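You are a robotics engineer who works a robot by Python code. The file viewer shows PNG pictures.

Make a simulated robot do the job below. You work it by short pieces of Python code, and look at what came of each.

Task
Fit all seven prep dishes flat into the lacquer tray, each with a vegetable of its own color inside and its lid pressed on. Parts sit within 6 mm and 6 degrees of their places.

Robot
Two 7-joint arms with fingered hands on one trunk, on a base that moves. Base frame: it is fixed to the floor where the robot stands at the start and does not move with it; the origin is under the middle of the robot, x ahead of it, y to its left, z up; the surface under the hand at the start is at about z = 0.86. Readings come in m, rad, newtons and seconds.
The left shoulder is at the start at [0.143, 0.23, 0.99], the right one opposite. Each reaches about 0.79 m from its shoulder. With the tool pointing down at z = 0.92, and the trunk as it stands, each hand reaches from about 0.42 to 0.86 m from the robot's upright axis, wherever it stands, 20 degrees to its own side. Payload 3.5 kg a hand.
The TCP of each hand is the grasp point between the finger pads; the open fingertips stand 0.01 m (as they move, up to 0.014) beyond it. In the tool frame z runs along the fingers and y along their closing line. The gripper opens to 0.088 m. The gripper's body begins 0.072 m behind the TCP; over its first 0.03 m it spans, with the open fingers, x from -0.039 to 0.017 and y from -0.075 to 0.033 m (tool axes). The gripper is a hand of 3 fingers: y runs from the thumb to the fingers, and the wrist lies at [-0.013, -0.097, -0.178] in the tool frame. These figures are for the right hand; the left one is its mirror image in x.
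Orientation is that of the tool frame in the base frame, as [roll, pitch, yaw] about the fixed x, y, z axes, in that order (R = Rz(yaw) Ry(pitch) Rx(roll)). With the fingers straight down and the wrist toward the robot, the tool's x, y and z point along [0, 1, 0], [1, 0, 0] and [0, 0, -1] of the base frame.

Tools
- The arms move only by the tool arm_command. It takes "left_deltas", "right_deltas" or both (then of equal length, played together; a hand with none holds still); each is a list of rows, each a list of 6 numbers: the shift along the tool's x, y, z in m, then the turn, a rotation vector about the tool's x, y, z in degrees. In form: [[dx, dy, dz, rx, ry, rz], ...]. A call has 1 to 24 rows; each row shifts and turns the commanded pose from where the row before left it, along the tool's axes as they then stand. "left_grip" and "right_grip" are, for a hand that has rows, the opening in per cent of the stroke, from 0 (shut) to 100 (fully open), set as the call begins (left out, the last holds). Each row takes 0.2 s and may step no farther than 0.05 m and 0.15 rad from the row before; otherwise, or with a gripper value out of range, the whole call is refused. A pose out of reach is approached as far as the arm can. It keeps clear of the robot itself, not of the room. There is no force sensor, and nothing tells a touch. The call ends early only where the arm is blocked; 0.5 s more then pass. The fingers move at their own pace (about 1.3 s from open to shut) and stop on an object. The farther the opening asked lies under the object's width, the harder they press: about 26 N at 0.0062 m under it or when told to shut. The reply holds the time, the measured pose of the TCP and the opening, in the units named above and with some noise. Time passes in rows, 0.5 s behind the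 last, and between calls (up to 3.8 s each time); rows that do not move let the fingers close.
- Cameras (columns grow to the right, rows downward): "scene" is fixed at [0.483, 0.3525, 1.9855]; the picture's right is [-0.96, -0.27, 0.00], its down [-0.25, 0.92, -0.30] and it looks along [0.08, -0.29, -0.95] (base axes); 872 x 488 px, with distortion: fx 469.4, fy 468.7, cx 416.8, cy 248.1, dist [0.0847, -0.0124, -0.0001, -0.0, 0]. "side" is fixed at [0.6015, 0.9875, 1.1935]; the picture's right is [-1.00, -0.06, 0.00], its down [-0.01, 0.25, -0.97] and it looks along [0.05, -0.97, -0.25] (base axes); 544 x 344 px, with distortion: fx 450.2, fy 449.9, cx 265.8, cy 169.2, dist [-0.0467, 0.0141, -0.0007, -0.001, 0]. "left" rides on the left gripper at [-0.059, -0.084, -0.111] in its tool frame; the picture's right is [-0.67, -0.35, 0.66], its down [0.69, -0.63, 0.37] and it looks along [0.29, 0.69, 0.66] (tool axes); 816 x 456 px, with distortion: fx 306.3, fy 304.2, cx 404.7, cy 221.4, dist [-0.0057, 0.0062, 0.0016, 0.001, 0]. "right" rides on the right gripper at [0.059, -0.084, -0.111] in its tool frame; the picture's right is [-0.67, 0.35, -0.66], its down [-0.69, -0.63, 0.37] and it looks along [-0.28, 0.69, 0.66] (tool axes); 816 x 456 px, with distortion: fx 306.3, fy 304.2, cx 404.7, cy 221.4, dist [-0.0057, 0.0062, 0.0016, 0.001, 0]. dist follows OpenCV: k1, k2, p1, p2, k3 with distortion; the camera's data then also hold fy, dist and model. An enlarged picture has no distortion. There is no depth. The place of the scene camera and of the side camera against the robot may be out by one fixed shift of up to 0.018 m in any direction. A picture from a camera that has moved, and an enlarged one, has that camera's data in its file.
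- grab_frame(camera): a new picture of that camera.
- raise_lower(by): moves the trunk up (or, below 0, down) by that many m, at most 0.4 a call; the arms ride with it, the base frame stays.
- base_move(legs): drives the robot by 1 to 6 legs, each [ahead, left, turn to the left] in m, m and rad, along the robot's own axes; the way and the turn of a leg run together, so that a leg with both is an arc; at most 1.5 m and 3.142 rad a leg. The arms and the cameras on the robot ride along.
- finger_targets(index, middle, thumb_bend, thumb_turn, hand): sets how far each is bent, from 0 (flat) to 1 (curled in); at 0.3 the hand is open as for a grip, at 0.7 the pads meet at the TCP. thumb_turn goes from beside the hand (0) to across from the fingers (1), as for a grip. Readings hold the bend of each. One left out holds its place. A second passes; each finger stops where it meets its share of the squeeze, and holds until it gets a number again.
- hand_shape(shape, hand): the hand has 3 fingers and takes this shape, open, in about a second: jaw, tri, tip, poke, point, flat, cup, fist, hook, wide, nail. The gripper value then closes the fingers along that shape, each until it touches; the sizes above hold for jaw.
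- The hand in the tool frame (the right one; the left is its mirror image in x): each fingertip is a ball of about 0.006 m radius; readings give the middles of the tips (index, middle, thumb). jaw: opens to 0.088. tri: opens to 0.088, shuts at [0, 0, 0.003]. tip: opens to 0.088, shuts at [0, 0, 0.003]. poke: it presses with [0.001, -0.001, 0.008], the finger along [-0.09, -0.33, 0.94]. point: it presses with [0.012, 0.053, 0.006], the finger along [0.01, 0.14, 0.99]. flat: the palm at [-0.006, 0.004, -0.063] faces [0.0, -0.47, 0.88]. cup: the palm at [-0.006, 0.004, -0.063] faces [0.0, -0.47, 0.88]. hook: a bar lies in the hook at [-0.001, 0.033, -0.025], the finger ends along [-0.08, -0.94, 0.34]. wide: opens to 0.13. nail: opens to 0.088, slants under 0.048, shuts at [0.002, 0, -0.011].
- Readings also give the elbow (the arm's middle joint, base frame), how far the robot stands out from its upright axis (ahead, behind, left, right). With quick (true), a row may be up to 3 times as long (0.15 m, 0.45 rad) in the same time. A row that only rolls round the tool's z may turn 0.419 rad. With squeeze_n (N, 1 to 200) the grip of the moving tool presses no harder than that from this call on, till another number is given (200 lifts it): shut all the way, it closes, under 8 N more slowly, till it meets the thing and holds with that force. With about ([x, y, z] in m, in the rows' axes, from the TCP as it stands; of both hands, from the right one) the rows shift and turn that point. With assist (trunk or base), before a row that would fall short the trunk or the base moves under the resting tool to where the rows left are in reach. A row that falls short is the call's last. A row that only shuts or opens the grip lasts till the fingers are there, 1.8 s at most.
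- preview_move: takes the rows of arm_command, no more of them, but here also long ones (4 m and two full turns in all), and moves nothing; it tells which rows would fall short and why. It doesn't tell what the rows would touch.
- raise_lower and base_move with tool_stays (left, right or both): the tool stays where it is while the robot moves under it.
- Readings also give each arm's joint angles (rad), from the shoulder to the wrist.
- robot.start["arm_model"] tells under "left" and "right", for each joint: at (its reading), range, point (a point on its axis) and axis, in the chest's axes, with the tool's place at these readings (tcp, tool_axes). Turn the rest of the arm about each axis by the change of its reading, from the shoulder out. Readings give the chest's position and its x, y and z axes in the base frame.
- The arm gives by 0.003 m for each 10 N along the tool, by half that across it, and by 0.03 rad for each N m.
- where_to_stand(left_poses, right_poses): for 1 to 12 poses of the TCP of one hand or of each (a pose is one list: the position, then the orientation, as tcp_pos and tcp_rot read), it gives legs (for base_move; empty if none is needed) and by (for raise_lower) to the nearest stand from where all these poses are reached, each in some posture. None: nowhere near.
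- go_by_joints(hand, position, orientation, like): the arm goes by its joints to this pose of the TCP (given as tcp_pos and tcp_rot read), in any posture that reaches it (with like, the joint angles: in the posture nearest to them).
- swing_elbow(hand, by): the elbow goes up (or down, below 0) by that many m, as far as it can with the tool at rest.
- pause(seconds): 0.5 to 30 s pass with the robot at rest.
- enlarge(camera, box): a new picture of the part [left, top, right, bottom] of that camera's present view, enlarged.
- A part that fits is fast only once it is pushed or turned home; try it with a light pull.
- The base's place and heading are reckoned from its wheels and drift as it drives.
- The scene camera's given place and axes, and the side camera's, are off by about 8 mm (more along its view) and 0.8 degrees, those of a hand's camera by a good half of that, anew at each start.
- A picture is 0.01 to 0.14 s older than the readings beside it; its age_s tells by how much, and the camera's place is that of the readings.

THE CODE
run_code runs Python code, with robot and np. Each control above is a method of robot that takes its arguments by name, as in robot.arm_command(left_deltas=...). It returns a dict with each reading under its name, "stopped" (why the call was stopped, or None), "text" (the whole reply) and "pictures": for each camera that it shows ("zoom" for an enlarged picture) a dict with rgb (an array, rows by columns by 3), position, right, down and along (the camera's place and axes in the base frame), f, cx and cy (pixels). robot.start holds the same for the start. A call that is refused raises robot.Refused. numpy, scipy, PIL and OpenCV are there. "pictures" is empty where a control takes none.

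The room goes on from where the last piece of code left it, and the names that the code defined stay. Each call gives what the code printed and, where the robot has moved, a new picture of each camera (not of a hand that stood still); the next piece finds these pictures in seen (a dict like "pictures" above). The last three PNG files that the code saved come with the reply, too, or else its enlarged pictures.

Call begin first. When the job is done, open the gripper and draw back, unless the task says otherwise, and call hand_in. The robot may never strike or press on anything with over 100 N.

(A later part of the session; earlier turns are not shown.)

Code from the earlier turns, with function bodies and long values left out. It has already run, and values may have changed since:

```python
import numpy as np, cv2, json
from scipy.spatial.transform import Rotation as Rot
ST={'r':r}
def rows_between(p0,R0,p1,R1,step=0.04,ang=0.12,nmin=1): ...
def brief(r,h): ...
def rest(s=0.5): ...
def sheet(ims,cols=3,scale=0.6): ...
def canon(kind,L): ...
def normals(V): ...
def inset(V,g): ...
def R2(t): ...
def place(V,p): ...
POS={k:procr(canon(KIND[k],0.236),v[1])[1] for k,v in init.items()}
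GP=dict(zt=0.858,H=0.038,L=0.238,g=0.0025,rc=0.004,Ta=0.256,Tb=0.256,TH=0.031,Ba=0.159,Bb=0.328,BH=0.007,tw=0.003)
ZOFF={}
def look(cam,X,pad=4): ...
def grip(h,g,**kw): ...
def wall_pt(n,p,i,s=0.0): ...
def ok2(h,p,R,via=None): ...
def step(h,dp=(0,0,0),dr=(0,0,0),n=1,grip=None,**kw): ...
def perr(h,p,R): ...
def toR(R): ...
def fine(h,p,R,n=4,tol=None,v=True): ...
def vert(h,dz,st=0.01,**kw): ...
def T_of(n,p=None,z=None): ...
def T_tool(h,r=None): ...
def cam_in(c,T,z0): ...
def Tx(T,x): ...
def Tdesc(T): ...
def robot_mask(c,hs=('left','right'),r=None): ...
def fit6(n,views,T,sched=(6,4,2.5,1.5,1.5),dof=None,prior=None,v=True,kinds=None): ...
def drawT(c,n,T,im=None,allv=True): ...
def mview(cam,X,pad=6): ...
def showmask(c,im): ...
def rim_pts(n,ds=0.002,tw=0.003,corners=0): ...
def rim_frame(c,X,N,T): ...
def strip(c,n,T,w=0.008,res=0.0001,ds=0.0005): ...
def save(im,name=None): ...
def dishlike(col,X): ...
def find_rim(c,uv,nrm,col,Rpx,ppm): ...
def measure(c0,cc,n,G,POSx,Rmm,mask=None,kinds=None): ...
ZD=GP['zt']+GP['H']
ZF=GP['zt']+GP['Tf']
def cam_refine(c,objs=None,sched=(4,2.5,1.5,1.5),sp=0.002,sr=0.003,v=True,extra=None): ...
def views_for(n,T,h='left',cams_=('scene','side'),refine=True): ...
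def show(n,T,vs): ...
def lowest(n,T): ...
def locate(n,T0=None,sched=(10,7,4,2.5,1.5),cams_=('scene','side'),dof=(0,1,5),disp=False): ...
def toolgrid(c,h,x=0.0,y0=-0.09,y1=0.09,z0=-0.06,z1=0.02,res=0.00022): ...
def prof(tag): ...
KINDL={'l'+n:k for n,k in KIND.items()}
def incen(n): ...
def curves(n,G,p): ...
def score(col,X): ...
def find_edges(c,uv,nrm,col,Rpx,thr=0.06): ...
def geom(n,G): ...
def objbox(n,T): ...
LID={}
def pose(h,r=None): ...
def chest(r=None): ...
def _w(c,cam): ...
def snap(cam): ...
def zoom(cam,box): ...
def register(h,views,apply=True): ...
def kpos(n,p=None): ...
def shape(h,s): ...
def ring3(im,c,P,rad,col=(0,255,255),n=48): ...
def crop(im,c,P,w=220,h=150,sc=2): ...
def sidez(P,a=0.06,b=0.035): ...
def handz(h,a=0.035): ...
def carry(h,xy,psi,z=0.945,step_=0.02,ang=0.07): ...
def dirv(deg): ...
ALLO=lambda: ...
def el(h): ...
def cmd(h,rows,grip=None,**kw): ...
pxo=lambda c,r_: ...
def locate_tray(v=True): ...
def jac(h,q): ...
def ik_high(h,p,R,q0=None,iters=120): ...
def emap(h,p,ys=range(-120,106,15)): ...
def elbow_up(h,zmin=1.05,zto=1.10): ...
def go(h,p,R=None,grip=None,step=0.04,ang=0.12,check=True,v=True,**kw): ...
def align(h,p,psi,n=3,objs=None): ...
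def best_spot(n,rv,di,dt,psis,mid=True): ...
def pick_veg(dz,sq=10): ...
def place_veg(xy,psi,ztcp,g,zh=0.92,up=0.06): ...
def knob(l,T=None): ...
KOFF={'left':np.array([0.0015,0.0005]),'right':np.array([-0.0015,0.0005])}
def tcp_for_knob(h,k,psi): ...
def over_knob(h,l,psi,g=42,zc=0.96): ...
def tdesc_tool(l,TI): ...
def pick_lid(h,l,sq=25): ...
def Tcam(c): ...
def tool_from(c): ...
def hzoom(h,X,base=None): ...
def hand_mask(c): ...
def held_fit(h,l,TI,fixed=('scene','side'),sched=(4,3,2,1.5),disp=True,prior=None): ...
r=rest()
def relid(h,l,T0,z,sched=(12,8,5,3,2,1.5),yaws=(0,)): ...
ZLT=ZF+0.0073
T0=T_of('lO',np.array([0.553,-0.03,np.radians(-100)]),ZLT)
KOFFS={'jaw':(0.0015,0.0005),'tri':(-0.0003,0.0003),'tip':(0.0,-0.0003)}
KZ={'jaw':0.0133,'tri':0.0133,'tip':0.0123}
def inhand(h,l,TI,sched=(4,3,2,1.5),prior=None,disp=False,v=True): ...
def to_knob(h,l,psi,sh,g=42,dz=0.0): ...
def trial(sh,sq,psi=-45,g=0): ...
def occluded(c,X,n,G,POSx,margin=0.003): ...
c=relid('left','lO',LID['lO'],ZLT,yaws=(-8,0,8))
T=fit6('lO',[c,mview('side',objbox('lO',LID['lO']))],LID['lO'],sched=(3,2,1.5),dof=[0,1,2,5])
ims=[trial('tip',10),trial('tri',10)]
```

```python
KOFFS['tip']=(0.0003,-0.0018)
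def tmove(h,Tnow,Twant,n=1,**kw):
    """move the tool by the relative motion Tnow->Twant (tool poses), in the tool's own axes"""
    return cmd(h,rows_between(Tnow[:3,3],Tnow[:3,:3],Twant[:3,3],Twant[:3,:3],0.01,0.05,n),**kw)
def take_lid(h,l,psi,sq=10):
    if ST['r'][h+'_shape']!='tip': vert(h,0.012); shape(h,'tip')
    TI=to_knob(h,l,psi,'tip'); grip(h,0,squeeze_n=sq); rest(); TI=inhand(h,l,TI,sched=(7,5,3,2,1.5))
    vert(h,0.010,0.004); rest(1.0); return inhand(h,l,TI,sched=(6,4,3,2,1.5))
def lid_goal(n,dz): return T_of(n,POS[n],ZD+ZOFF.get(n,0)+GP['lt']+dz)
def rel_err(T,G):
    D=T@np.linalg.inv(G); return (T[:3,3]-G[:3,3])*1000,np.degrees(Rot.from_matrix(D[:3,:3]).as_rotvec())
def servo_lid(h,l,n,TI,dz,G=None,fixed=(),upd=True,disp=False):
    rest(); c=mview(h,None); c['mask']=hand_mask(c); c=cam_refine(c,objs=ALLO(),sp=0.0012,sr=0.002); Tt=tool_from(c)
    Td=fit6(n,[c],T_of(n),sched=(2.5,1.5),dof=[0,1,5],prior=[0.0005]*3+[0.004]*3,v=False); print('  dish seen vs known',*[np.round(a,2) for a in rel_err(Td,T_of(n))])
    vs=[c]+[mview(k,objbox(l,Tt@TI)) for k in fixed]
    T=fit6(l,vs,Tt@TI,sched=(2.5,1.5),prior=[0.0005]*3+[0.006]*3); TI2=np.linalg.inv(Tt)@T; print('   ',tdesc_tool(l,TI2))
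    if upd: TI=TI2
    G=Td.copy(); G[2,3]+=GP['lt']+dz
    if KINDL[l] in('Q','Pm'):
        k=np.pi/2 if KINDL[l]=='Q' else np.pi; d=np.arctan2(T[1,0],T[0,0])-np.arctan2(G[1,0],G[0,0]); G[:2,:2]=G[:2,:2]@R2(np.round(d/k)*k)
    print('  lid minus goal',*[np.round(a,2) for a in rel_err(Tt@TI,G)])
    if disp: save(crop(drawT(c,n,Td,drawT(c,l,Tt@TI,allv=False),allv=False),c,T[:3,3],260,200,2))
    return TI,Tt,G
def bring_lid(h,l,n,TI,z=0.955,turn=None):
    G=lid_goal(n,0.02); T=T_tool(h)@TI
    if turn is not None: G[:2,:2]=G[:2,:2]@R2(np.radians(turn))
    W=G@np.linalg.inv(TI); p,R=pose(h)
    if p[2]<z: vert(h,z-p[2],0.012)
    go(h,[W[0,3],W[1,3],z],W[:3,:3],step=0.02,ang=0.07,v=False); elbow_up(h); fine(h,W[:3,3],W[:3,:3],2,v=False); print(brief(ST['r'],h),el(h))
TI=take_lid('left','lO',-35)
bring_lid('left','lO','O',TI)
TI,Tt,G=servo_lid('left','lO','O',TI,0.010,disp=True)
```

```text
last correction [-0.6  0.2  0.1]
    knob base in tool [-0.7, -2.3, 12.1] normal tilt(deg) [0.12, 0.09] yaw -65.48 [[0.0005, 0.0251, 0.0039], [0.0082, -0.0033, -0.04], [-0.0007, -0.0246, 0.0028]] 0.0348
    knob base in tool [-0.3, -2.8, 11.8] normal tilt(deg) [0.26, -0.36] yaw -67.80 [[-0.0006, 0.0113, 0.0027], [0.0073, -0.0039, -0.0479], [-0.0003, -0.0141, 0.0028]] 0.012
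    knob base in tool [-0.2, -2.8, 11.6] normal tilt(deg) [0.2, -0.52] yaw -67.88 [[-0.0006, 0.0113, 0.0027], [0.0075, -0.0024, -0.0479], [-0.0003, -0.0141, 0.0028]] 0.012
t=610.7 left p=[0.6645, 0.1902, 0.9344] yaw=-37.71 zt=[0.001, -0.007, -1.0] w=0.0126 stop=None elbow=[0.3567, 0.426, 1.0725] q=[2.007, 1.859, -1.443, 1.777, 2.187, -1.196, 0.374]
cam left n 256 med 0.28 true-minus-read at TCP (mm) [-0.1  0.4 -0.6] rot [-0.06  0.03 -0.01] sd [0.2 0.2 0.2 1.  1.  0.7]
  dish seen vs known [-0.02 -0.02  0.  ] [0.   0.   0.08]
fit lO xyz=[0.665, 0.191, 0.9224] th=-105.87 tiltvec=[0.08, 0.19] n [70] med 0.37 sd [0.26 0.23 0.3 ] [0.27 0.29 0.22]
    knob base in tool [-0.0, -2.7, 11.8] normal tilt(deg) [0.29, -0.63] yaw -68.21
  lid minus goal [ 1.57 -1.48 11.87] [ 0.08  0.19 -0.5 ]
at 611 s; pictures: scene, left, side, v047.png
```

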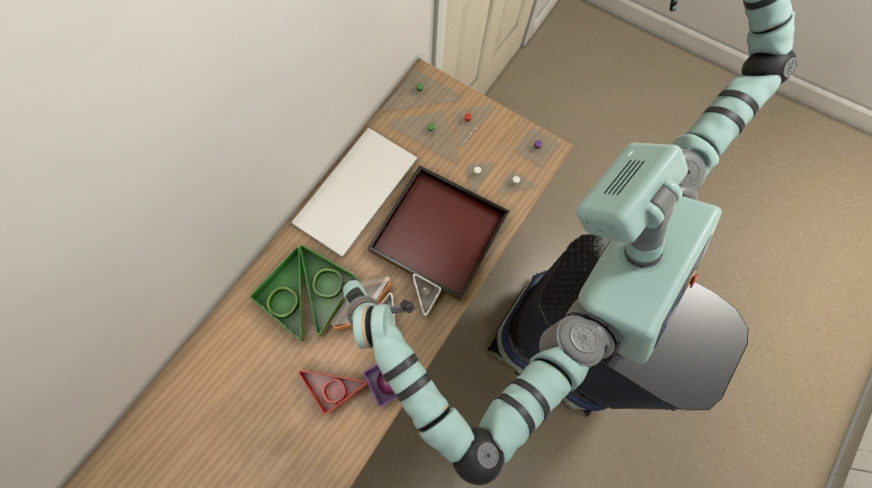

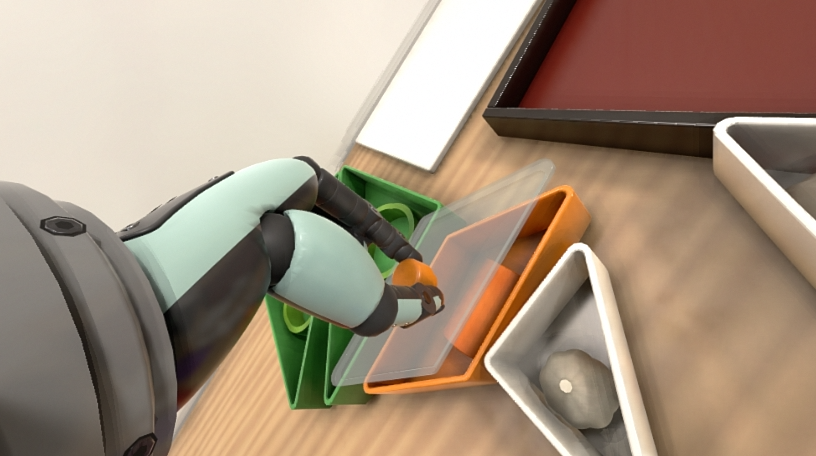

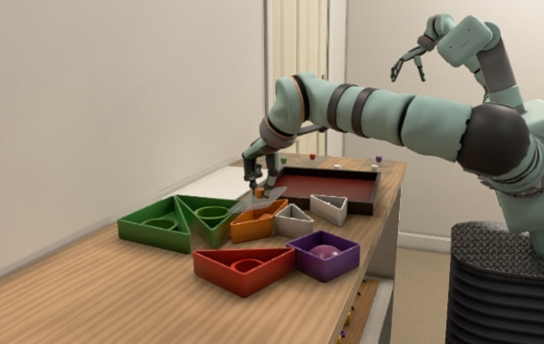

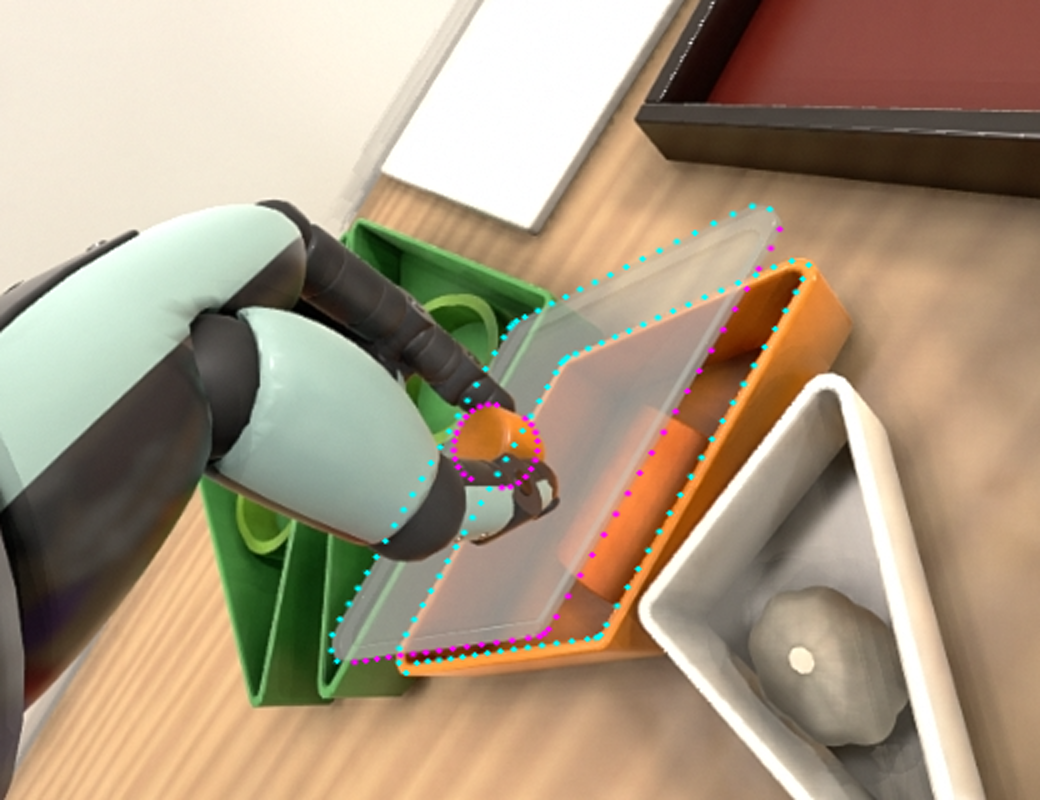

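```python
def goto_goal(h,TI,Tt,G,n=2,gain=1.0): return tmove(h,Tt,G@np.linalg.inv(TI),n)
goto_goal('left',TI,Tt,G,3)
TI,Tt,G=servo_lid('left','lO','O',TI,0.006,upd=False); goto_goal('left',TI,Tt,G)
TI2,Tt,G=servo_lid('left','lO','O',TI,0.006,upd=False,fixed=('scene','side'))
T=Tt@TI; save(sheet([look('side',objbox('lO',T),2)['rgb'],look('scene',objbox('lO',T),2)['rgb'],look('left',objbox('lO',T),2)['rgb']],2,1))
```

```text
cam left n 235 med 0.30 true-minus-read at TCP (mm) [ 0.2 -0.6 -0.3] rot [-0.07 -0.04 -0.08] sd [0.2 0.2 0.2 1.  1.  0.7]
  dish seen vs known [0.01 0.22 0.  ] [0.   0.   0.07]
fit lO xyz=[0.6625, 0.1925, 0.9102] th=-105.58 tiltvec=[0.24, -0.12] n [70] med 0.26 sd [0.26 0.23 0.3 ] [0.26 0.29 0.22]
    knob base in tool [-0.1, -2.4, 12.2] normal tilt(deg) [0.2, -0.7] yaw -68.41
  lid minus goal [-1.05  0.03  4.05] [ 0.27 -0.23 -0.01]
cam left n 232 med 0.31 true-minus-read at TCP (mm) [-0.9 -1.6  0.2] rot [-0.06  0.01 -0.17] sd [0.2 0.2 0.2 1.  1.  0.7]
  dish seen vs known [0.04 0.38 0.  ] [0.   0.   0.09]
fit lO xyz=[0.6643, 0.1932, 0.9067] th=-105.93 tiltvec=[-0.77, 0.5] n [71, 36, 66] med 0.30 sd [0.16 0.15 0.16] [0.17 0.21 0.13]
    knob base in tool [0.1, -2.5, 12.3] normal tilt(deg) [-0.22, -0.63] yaw -68.64
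  lid minus goal [0.53 0.29 0.62] [-0.36  0.19 -0.13]
at 614 s; pictures: scene, left, side, v048.png
```

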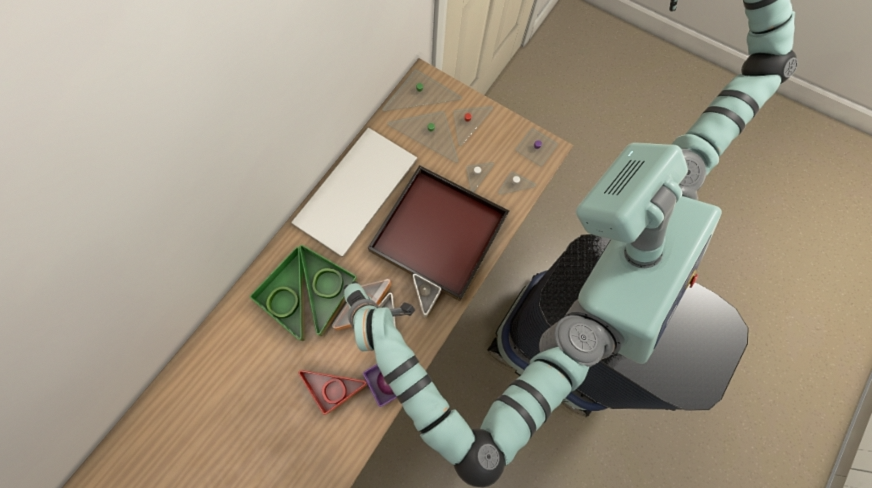

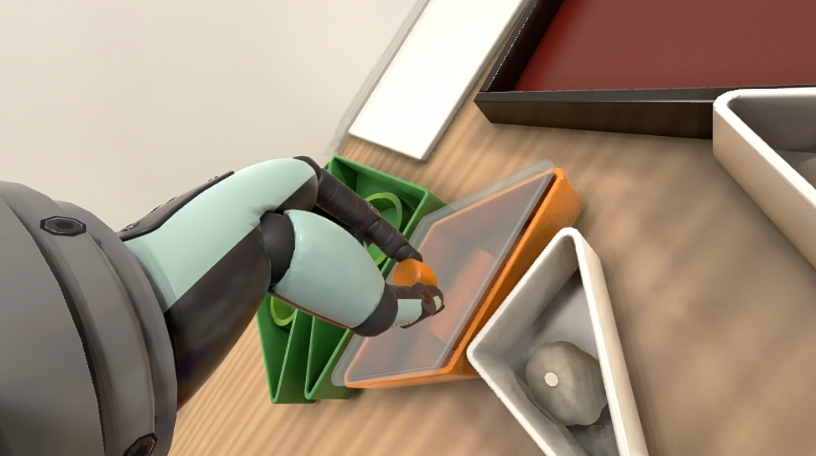

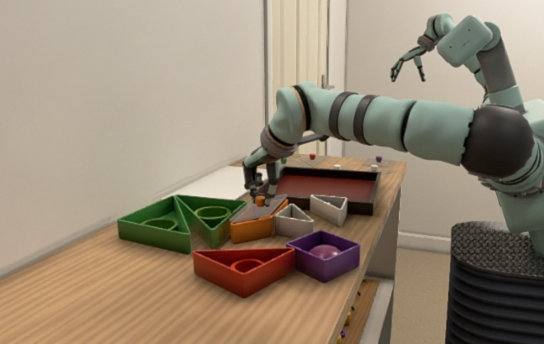

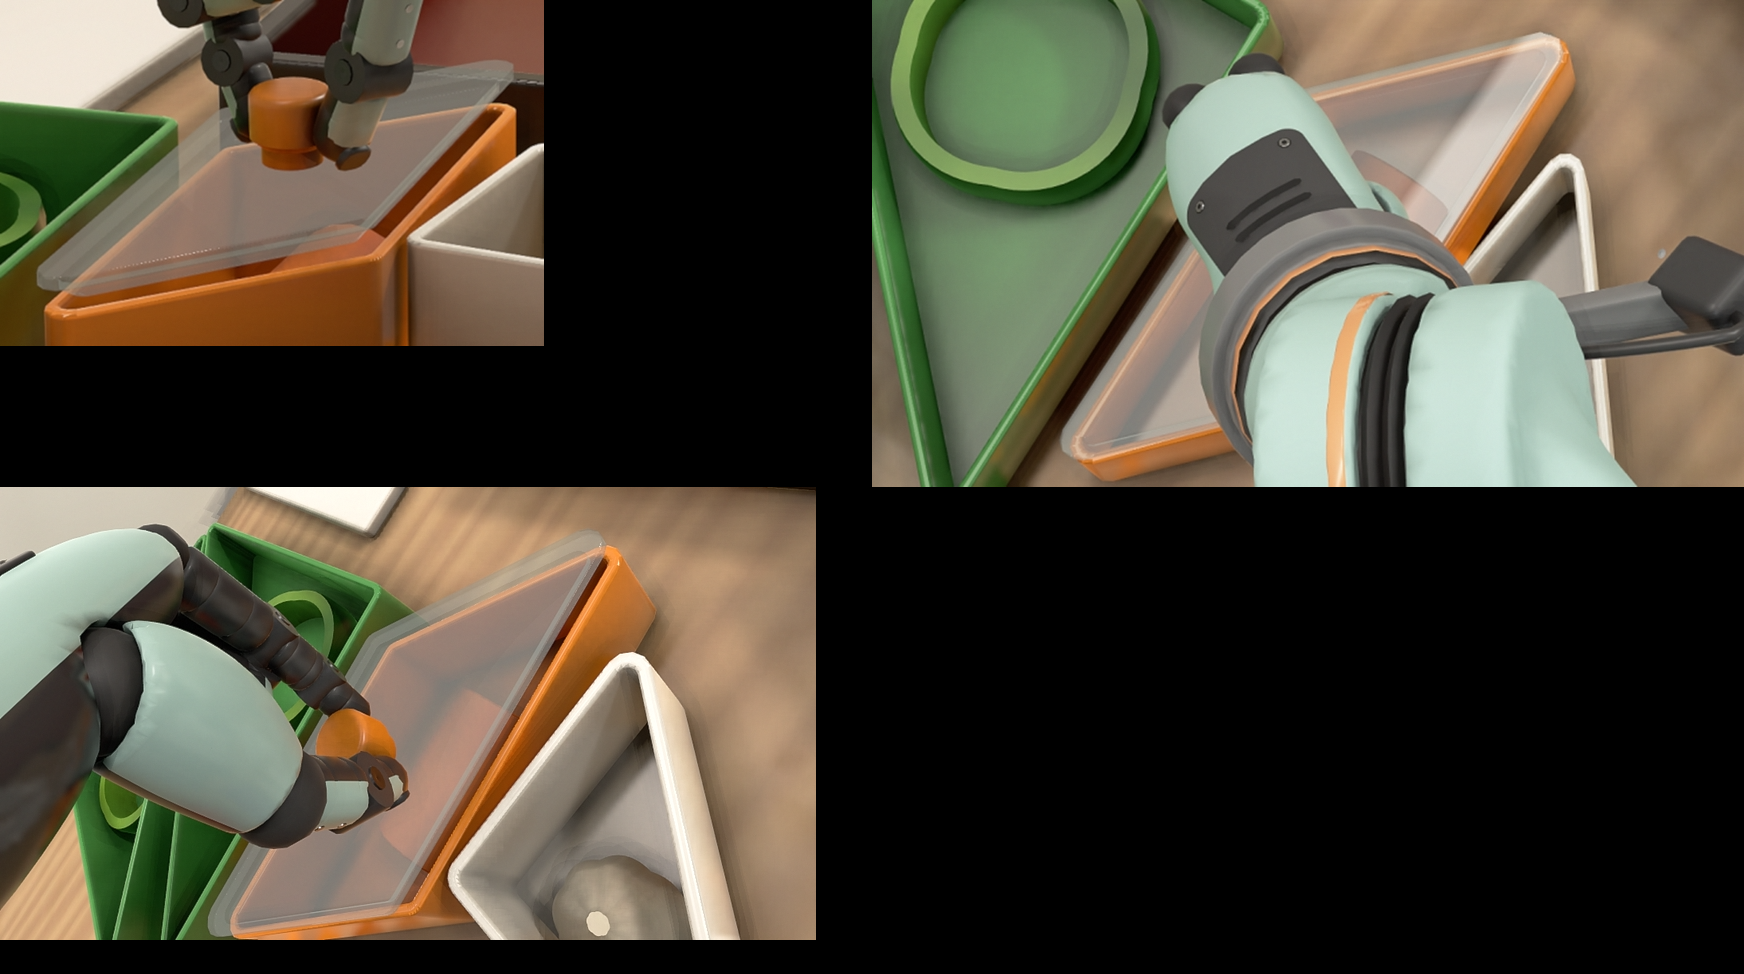

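```python
def lid_state(h,l,n,T0,fixed=('scene','side'),disp=False,prior=None):
    vs=[]
    if h:
        c=mview(h,None); c['mask']=hand_mask(c); c=cam_refine(c,objs=[o for o in ALLO() if o!=n],sp=0.0012,sr=0.002,v=False); vs=[c]
    vs+=[mview(k,objbox(l,T0)) for k in fixed]
    T=fit6(l,vs,T0,sched=(3,2,1.5),prior=prior or [0.002]*3+[0.02]*3,v=False); G=lid_goal(n,0); d=np.arctan2(T[1,0],T[0,0])-POS[n][2]
    k={'Q':np.pi/2,'Pm':np.pi}.get(KINDL[l],2*np.pi); G[:2,:2]=G[:2,:2]@R2(np.round(d/k)*k)
    V=inset(canon(KINDL[l],GP['L']),0.003); zc=(np.c_[V,np.zeros(len(V))]@T[:3,:3].T+T[:3,3])[:,2]-G[2,3]
    print('  lid vs seated',*[np.round(a,2) for a in rel_err(T,G)],'corner gaps',np.round(zc*1000,1), ('tool z %.4f'%tool_from(c)[2,3]) if h else '',ST['r'][h+'_fingertips'] if h else '')
    return T
def sidelid(l,T,pad=2): return look('side',np.vstack([objbox(l,T),objbox(l,T)-[0,0,0.008]]),pad)['rgb']
step('left',(-0.0004,-0.0002,-0.0065),n=4); rest(); T=lid_state('left','lO','O',lid_goal('O',0.001)); a=sidelid('lO',T)
step('left',(0,0,-0.003),n=3); rest(); T=lid_state('left','lO','O',T); b=sidelid('lO',T)
save(sheet([a,b],2,1.6))
```

```text
lid vs seated [0.47 0.16 0.12] [-0.28  0.58 -0.6 ] corner gaps [ 0.1  1.   0.1 -0.7] tool z 0.9129 [[-0.0006, 0.0113, 0.0027], [0.0072, -0.0022, -0.0484], [0.0007, -0.0139, 0.0017]]
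  lid vs seated [ 0.51 -0.03 -0.64] [-0.1  -0.37 -0.49] corner gaps [-0.8 -0.8 -0.5 -0.4] tool z 0.9116 [[-0.0006, 0.0113, 0.0027], [0.0072, -0.0022, -0.0484], [0.0007, -0.0139, 0.0017]]
at 617 s; pictures: scene, left, side, v049.png
```

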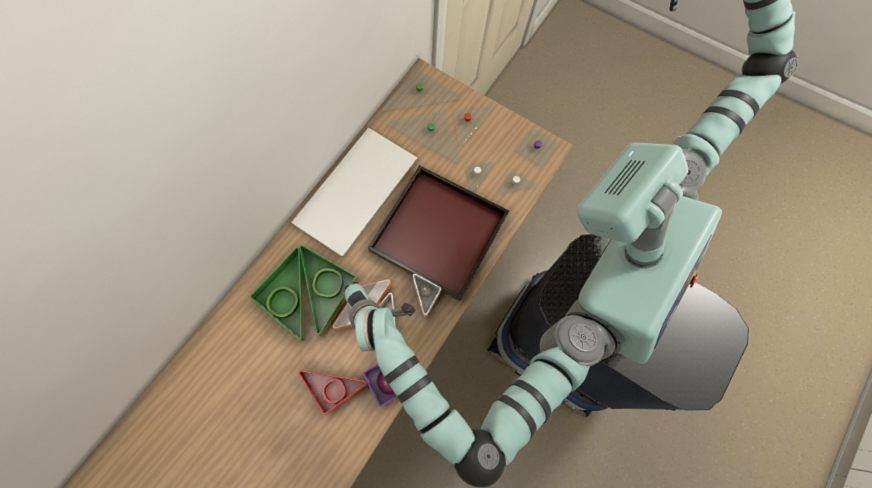

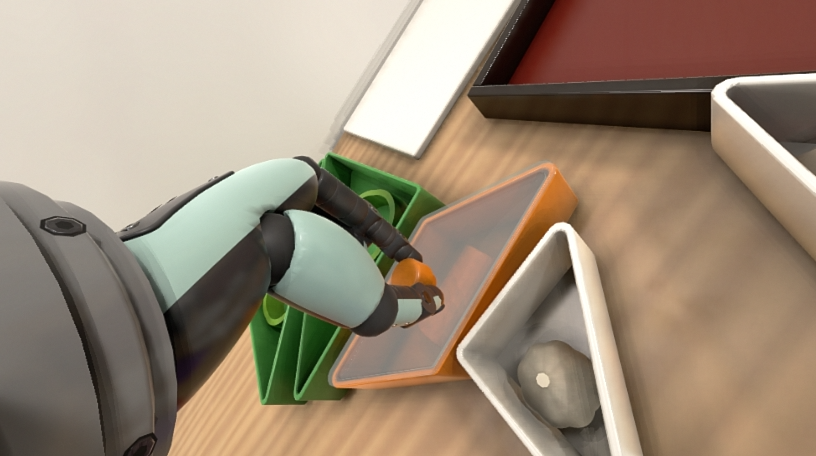

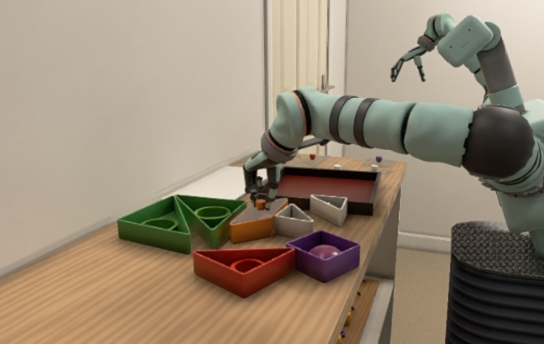

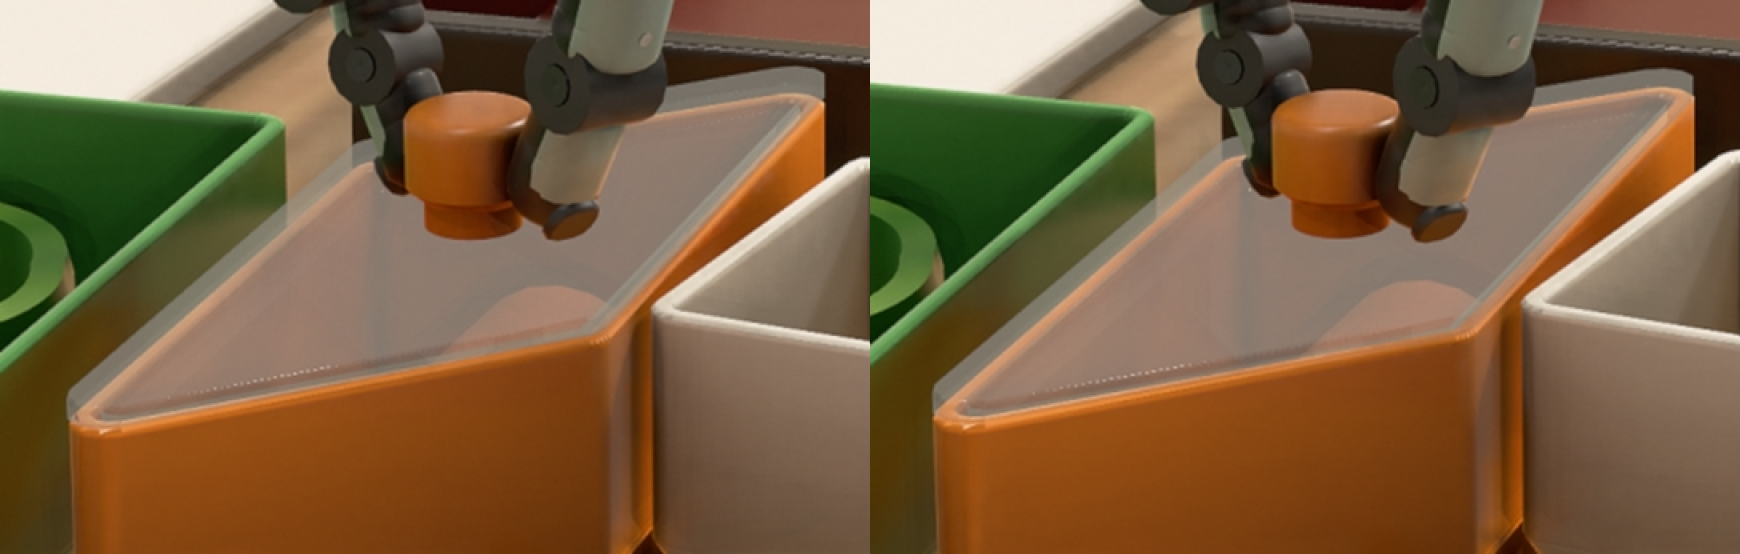

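```python
step('left',(0,0,-0.005),n=4); rest(); T=lid_state('left','lO','O',T); a=sidelid('lO',T)
step('left',(0,0,0.0075),n=4); rest(); T=lid_state('left','lO','O',T)
step('left',(0,0,0.006),n=4); rest(); T=lid_state('left','lO','O',Tx(T,np.array([0,0,0.005,0,0,0])))
b=look('side',objbox('O',T_of('O')),8)['rgb']
save(sheet([a,b],2,1.6))
```

```text
lid vs seated [ 0.68 -0.23 -0.89] [-0.33 -0.59 -0.82] corner gaps [-1.3 -1.  -0.5 -0.8] tool z 0.9112 [[-0.0006, 0.0113, 0.0027], [0.0072, -0.0022, -0.0484], [0.0007, -0.0139, 0.0017]]
  lid vs seated [ 0.62  1.77 -0.37] [-0.35  0.15 -0.65] corner gaps [-0.5  0.2 -0.2 -0.9] tool z 0.9124 [[-0.0001, 0.0114, 0.0039], [0.0066, -0.002, -0.0469], [0.0, -0.0155, 0.0026]]
  lid vs seated [0.81 0.94 5.31] [-1.29  0.79 -0.35] corner gaps [4.8 7.6 5.8 3. ] tool z 0.9184 [[-0.0001, 0.0114, 0.0039], [0.0066, -0.002, -0.0469], [0.0, -0.0155, 0.0026]]
at 622 s; pictures: scene, left, side, v050.png
```

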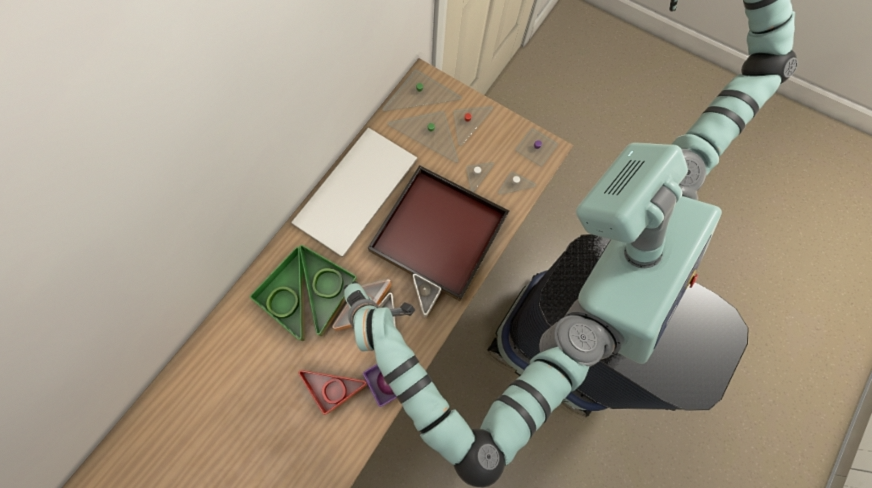

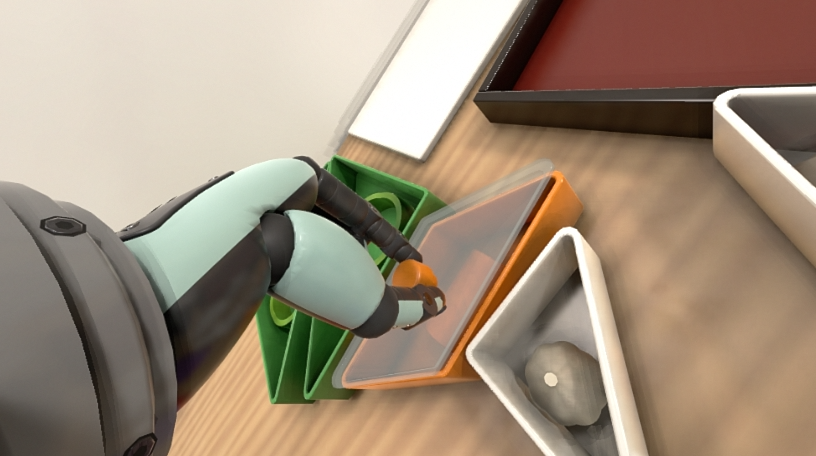

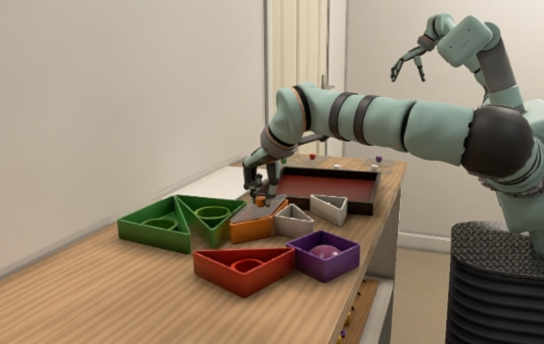

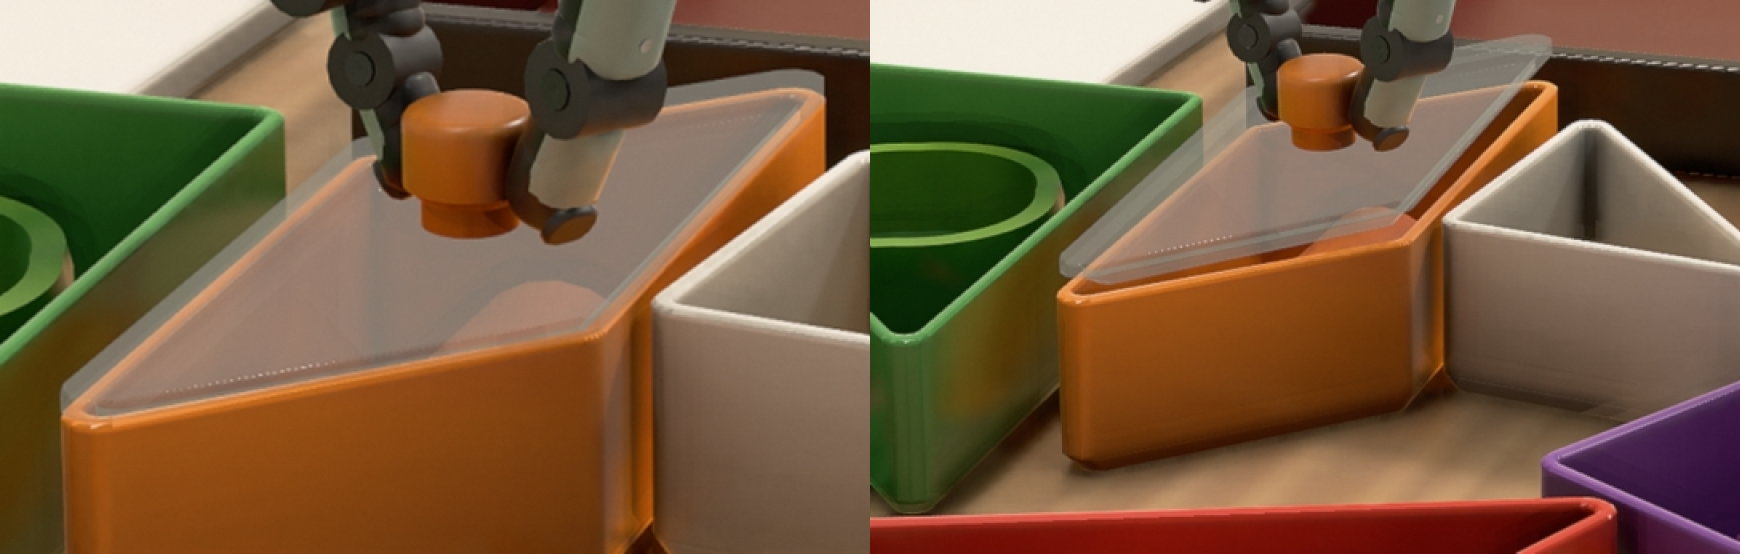

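```python
TI=inhand('left','lO',TI,sched=(3,2,1.5),prior=[0.001]*3+[0.02]*3)
TI,Tt,G=servo_lid('left','lO','O',TI,0.006); goto_goal('left',TI,Tt,G)
TI,Tt,G=servo_lid('left','lO','O',TI,-0.0005,upd=False); goto_goal('left',TI,Tt,G,4); rest(); T=lid_state('left','lO','O',lid_goal('O',0)); print(brief(ST['r'],'left'))
for k in range(3):
    step('left',(0,0,-0.0045),n=3); rest(); T=lid_state('left','lO','O',T); print(brief(ST['r'],'left'))
a=sidelid('lO',T); rest(1.0)
step('left',(0,0,0.0135),n=5); rest(); T=lid_state('left','lO','O',T)
step('left',(0,0,0.005),n=4); rest(); T=lid_state('left','lO','O',Tx(T,np.array([0,0,0.004,0,0,0])))
b=look('side',objbox('O',T_of('O')),8)['rgb']
save(sheet([a,b],2,1.6))
```

```text
knob base in tool [0.1, -2.9, 12.1] normal tilt(deg) [-0.14, -0.76] yaw -68.13 [[-0.0001, 0.0114, 0.0039], [0.0066, -0.002, -0.0469], [0.0, -0.0155, 0.0026]] 0.0135
cam left n 225 med 0.44 true-minus-read at TCP (mm) [ 0.2 -0.8 -0.8] rot [-0.06  0.02 -0.1 ] sd [0.2 0.2 0.2 0.9 1.  0.7]
  dish seen vs known [-0.1   0.44  0.  ] [ 0.   0.  -0.1]
fit lO xyz=[0.664, 0.1931, 0.9062] th=-105.50 tiltvec=[-0.65, 0.55] n [71] med 0.20 sd [0.25 0.23 0.29] [0.26 0.28 0.22]
    knob base in tool [0.1, -2.9, 12.1] normal tilt(deg) [-0.15, -0.77] yaw -68.13
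  lid minus goal [ 0.67  0.22 -0.34] [-0.65  0.55  0.04]
cam left n 227 med 0.39 true-minus-read at TCP (mm) [-0.8 -0.1  0.4] rot [-0.01 -0.02 -0.1 ] sd [0.2 0.2 0.2 1.  1.  0.7]
  dish seen vs known [-0.13  0.27  0.  ] [ 0.   0.  -0.1]
fit lO xyz=[0.6632, 0.1928, 0.9068] th=-105.33 tiltvec=[0.13, -0.0] n [71] med 0.18 sd [0.26 0.23 0.29] [0.26 0.28 0.21]
    knob base in tool [0.1, -2.9, 12.1] normal tilt(deg) [-0.21, -0.78] yaw -68.12
  lid minus goal [-0.15  0.08  6.82] [ 0.17 -0.04  0.21]
  lid vs seated [-0.16  1.66 -0.7 ] [-0.   -0.31 -0.45] corner gaps [-0.8 -1.  -0.6 -0.5] tool z 0.9118 [[-0.0001, 0.0114, 0.0039], [0.0066, -0.002, -0.0469], [0.0, -0.0155, 0.0026]]
t=625.2 left p=[0.6642, 0.1924, 0.9119] yaw=-37.26 zt=[0.014, -0.002, -1.0] w=0.0138 stop=None
  lid vs seated [-0.21  1.25 -0.8 ] [-0.26 -0.52 -0.51] corner gaps [-1.1 -0.9 -0.5 -0.7] tool z 0.9114 [[0.0007, 0.0114, 0.0033], [0.0076, -0.0021, -0.0497], [0.0013, -0.0139, 0.0039]]
t=626.7 left p=[0.6633, 0.192, 0.9119] yaw=-37.61 zt=[0.015, -0.001, -1.0] w=0.0113 stop=None
  lid vs seated [ 0.06  0.95 -1.01] [-0.35 -0.47 -0.8 ] corner gaps [-1.4 -1.  -0.7 -1.1] tool z 0.9114 [[0.0004, 0.0111, 0.0031], [0.0076, -0.0021, -0.0497], [0.0013, -0.0138, 0.0018]]
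t=628.0 left p=[0.6633, 0.1918, 0.9118] yaw=-37.61 zt=[0.015, -0.001, -1.0] w=0.0114 stop=None
  lid vs seated [ 0.14  0.76 -1.28] [-0.7  -0.56 -1.06] corner gaps [-1.9 -0.9 -0.7 -1.7] tool z 0.9113 [[-0.0003, 0.0115, 0.0035], [0.0076, -0.0021, -0.0497], [0.0013, -0.0138, 0.0018]]
t=629.4 left p=[0.663, 0.1916, 0.9117] yaw=-37.44 zt=[0.018, -0.002, -1.0] w=0.0118 stop=None
  lid vs seated [ 0.44  2.13 -0.7 ] [-0.23 -0.58 -0.05] corner gaps [-1.  -0.9 -0.4 -0.5] tool z 0.9124 [[0.0005, 0.0109, 0.004], [0.0061, -0.0022, -0.048], [-0.0001, -0.0144, 0.0018]]
  lid vs seated [0.45 2.36 2.68] [-1.85 -0.15 -2.79] corner gaps [1.5 4.8 3.8 0.5] tool z 0.9162 [[0.0005, 0.0109, 0.004], [0.0061, -0.0022, -0.048], [0.001, -0.0143, 0.0031]]
at 634 s; pictures: scene, side, v051.png
```

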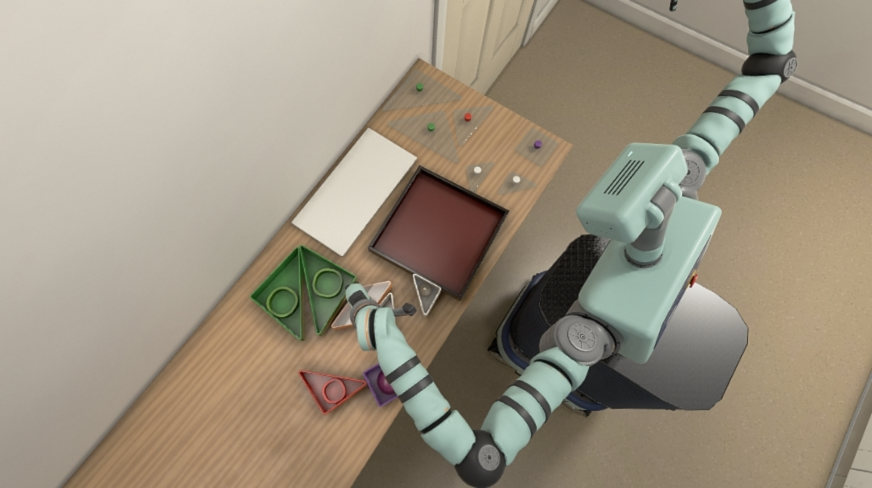

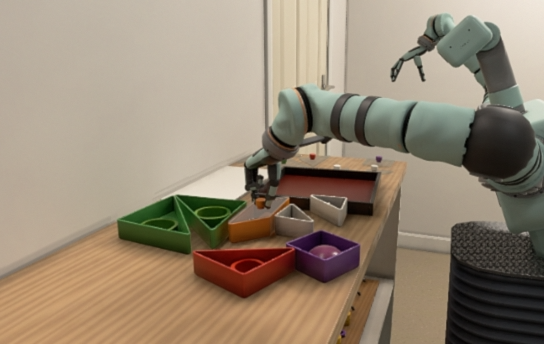

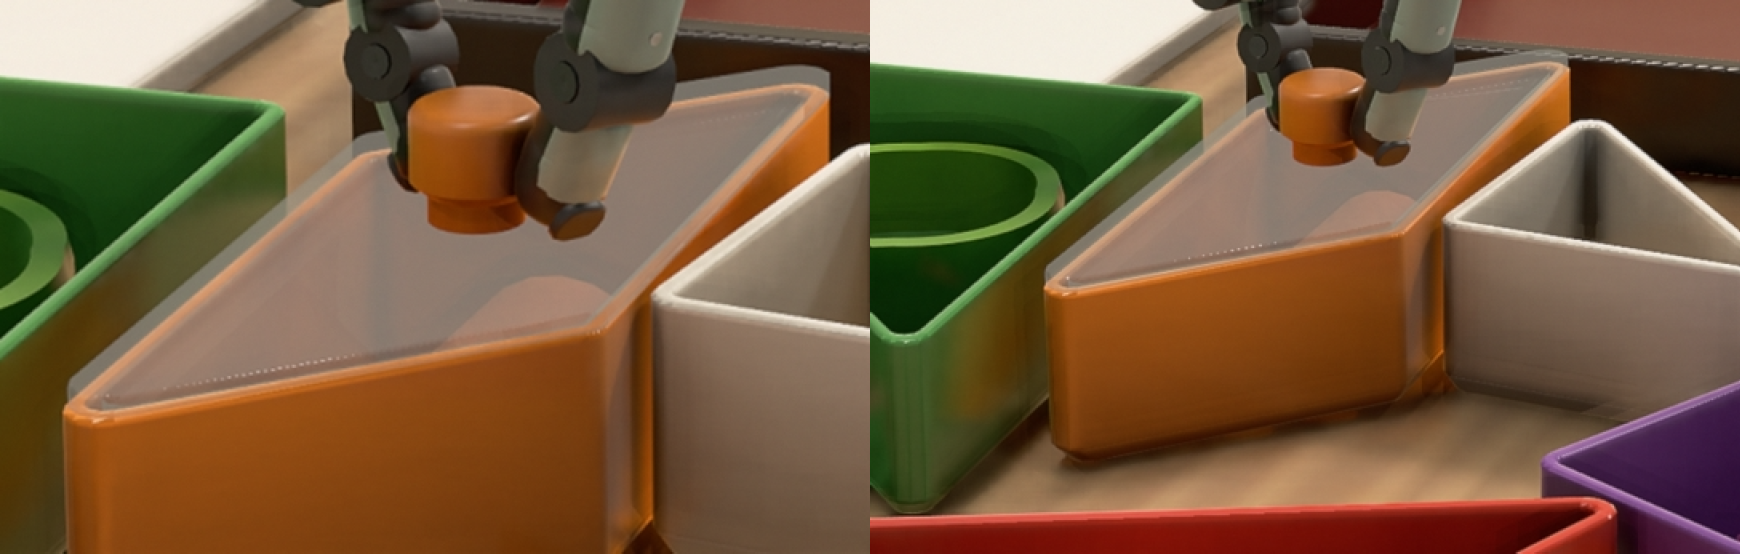

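```python
TI=inhand('left','lO',TI,sched=(5,3,2,1.5),prior=[0.001]*3+[0.03]*3)
vert('left',0.010,0.003)
for t in(0.5,2,4):
    rest(t); TI=inhand('left','lO',TI,sched=(4,3,2,1.5),prior=[0.001]*3+[0.03]*3)
T=lid_state('left','lO','O',T_tool('left')@TI)
save(sheet([look('side',objbox('O',T_of('O')),14)['rgb'],look('left',objbox('O',T_of('O')),14)['rgb']],2,1.2))
```

```text
knob base in tool [1.3, -2.7, 12.5] normal tilt(deg) [-0.78, -0.04] yaw -69.92 [[0.0005, 0.0109, 0.004], [0.0061, -0.0022, -0.048], [0.001, -0.0143, 0.0031]] 0.0117
    knob base in tool [1.8, -2.6, 12.6] normal tilt(deg) [-1.22, -0.18] yaw -70.09 [[-0.0011, 0.0095, 0.0037], [0.0073, -0.0014, -0.0493], [0.0013, -0.0143, 0.0023]] 0.0108
    knob base in tool [1.5, -2.3, 12.4] normal tilt(deg) [-1.89, -0.29] yaw -68.72 [[-0.0011, 0.0099, 0.0043], [0.0073, -0.0014, -0.0493], [0.0004, -0.0141, 0.0017]] 0.0113
    knob base in tool [1.4, -2.1, 12.8] normal tilt(deg) [-2.24, -0.75] yaw -70.29 [[-0.0026, 0.0111, 0.0034], [0.0073, -0.0014, -0.0493], [0.0019, -0.014, 0.0017]] 0.0106
  lid vs seated [ 0.99  2.07 13.46] [-1.81  1.43 -2.84] corner gaps [12.8 16.9 14.1 10. ] tool z 0.9268 [[-0.0026, 0.0111, 0.0034], [0.0073, -0.0014, -0.0493], [0.0019, -0.014, 0.0017]]
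at 642 s; pictures: scene, left, side, v052.png
```

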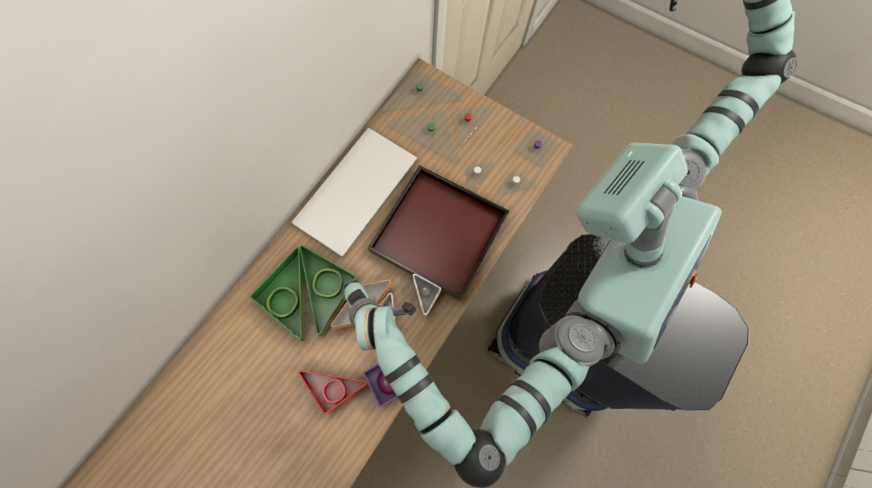

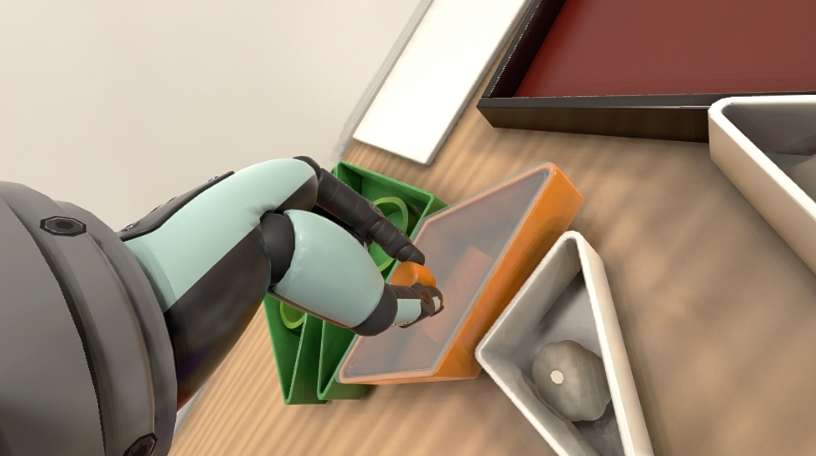

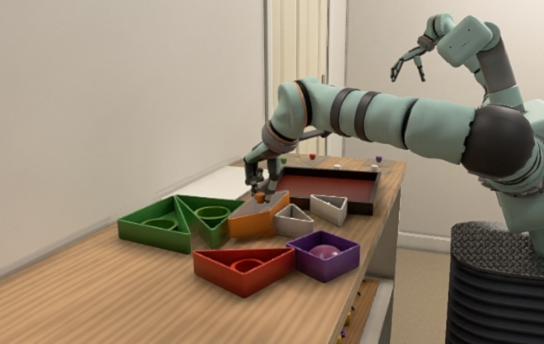

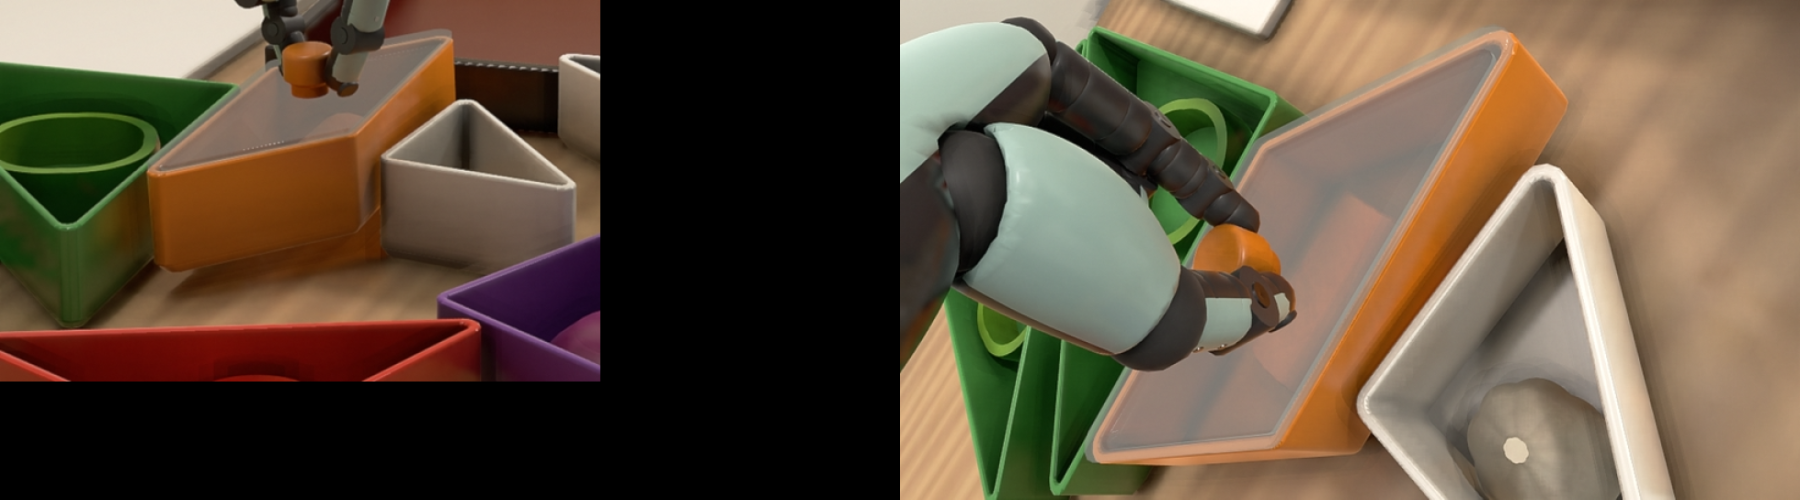

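```python
vert('left',-0.0142,0.004); r=grip('left',42); rest(); vert('left',0.024,0.008); rest()
GP['lt']=0.0028
def relocate_closed(n,T0=None,h=None,disp=True,sched=(6,4,2.5,1.5),cams_=('scene','side')):
    """closed dish: fit lid outline and knob with the height fixed"""
    l='l'+n; T0=lid_goal(n,0) if T0 is None else T_of(l,np.r_[T0[:2,3],np.arctan2(T0[1,0],T0[0,0])],lid_goal(n,0)[2,3])
    vs=[]
    if h: c=mview(h,None); c['mask']=hand_mask(c); vs=[cam_refine(c,objs=[o for o in ALLO() if o!=n],sp=0.0012,sr=0.002,v=False)]
    vs+=[mview(k,objbox(l,T0),8) for k in cams_]
    p0=POS.pop(n); T=fit6(l,vs,T0,sched=sched,dof=[0,1,5]); POS[n]=np.r_[T[:2,3],np.arctan2(T[1,0],T[0,0])]; LID[l]=T
    if disp: save(sheet([drawT(c,l,T,allv=False) for c in vs],2,1))
    return T
CLOSED={'O'}
T=relocate_closed('O',T,'left'); locate('W1')
```

```text
fit lO xyz=[0.6643, 0.1946, 0.9] th=-107.74 tiltvec=[0.0, 0.0] n [89, 36, 94] med 0.64 sd [0.12 0.13 0.  ] [0.   0.   0.11]
fit W1 xyz=[0.6032, 0.2036, 0.8972] th=-68.29 tiltvec=[0.0, 0.0] n [5, 56] med 0.13 sd [0.13 0.24 0.  ] [0.   0.   0.26]
at 647 s; pictures: scene, left, side, v053.png
```

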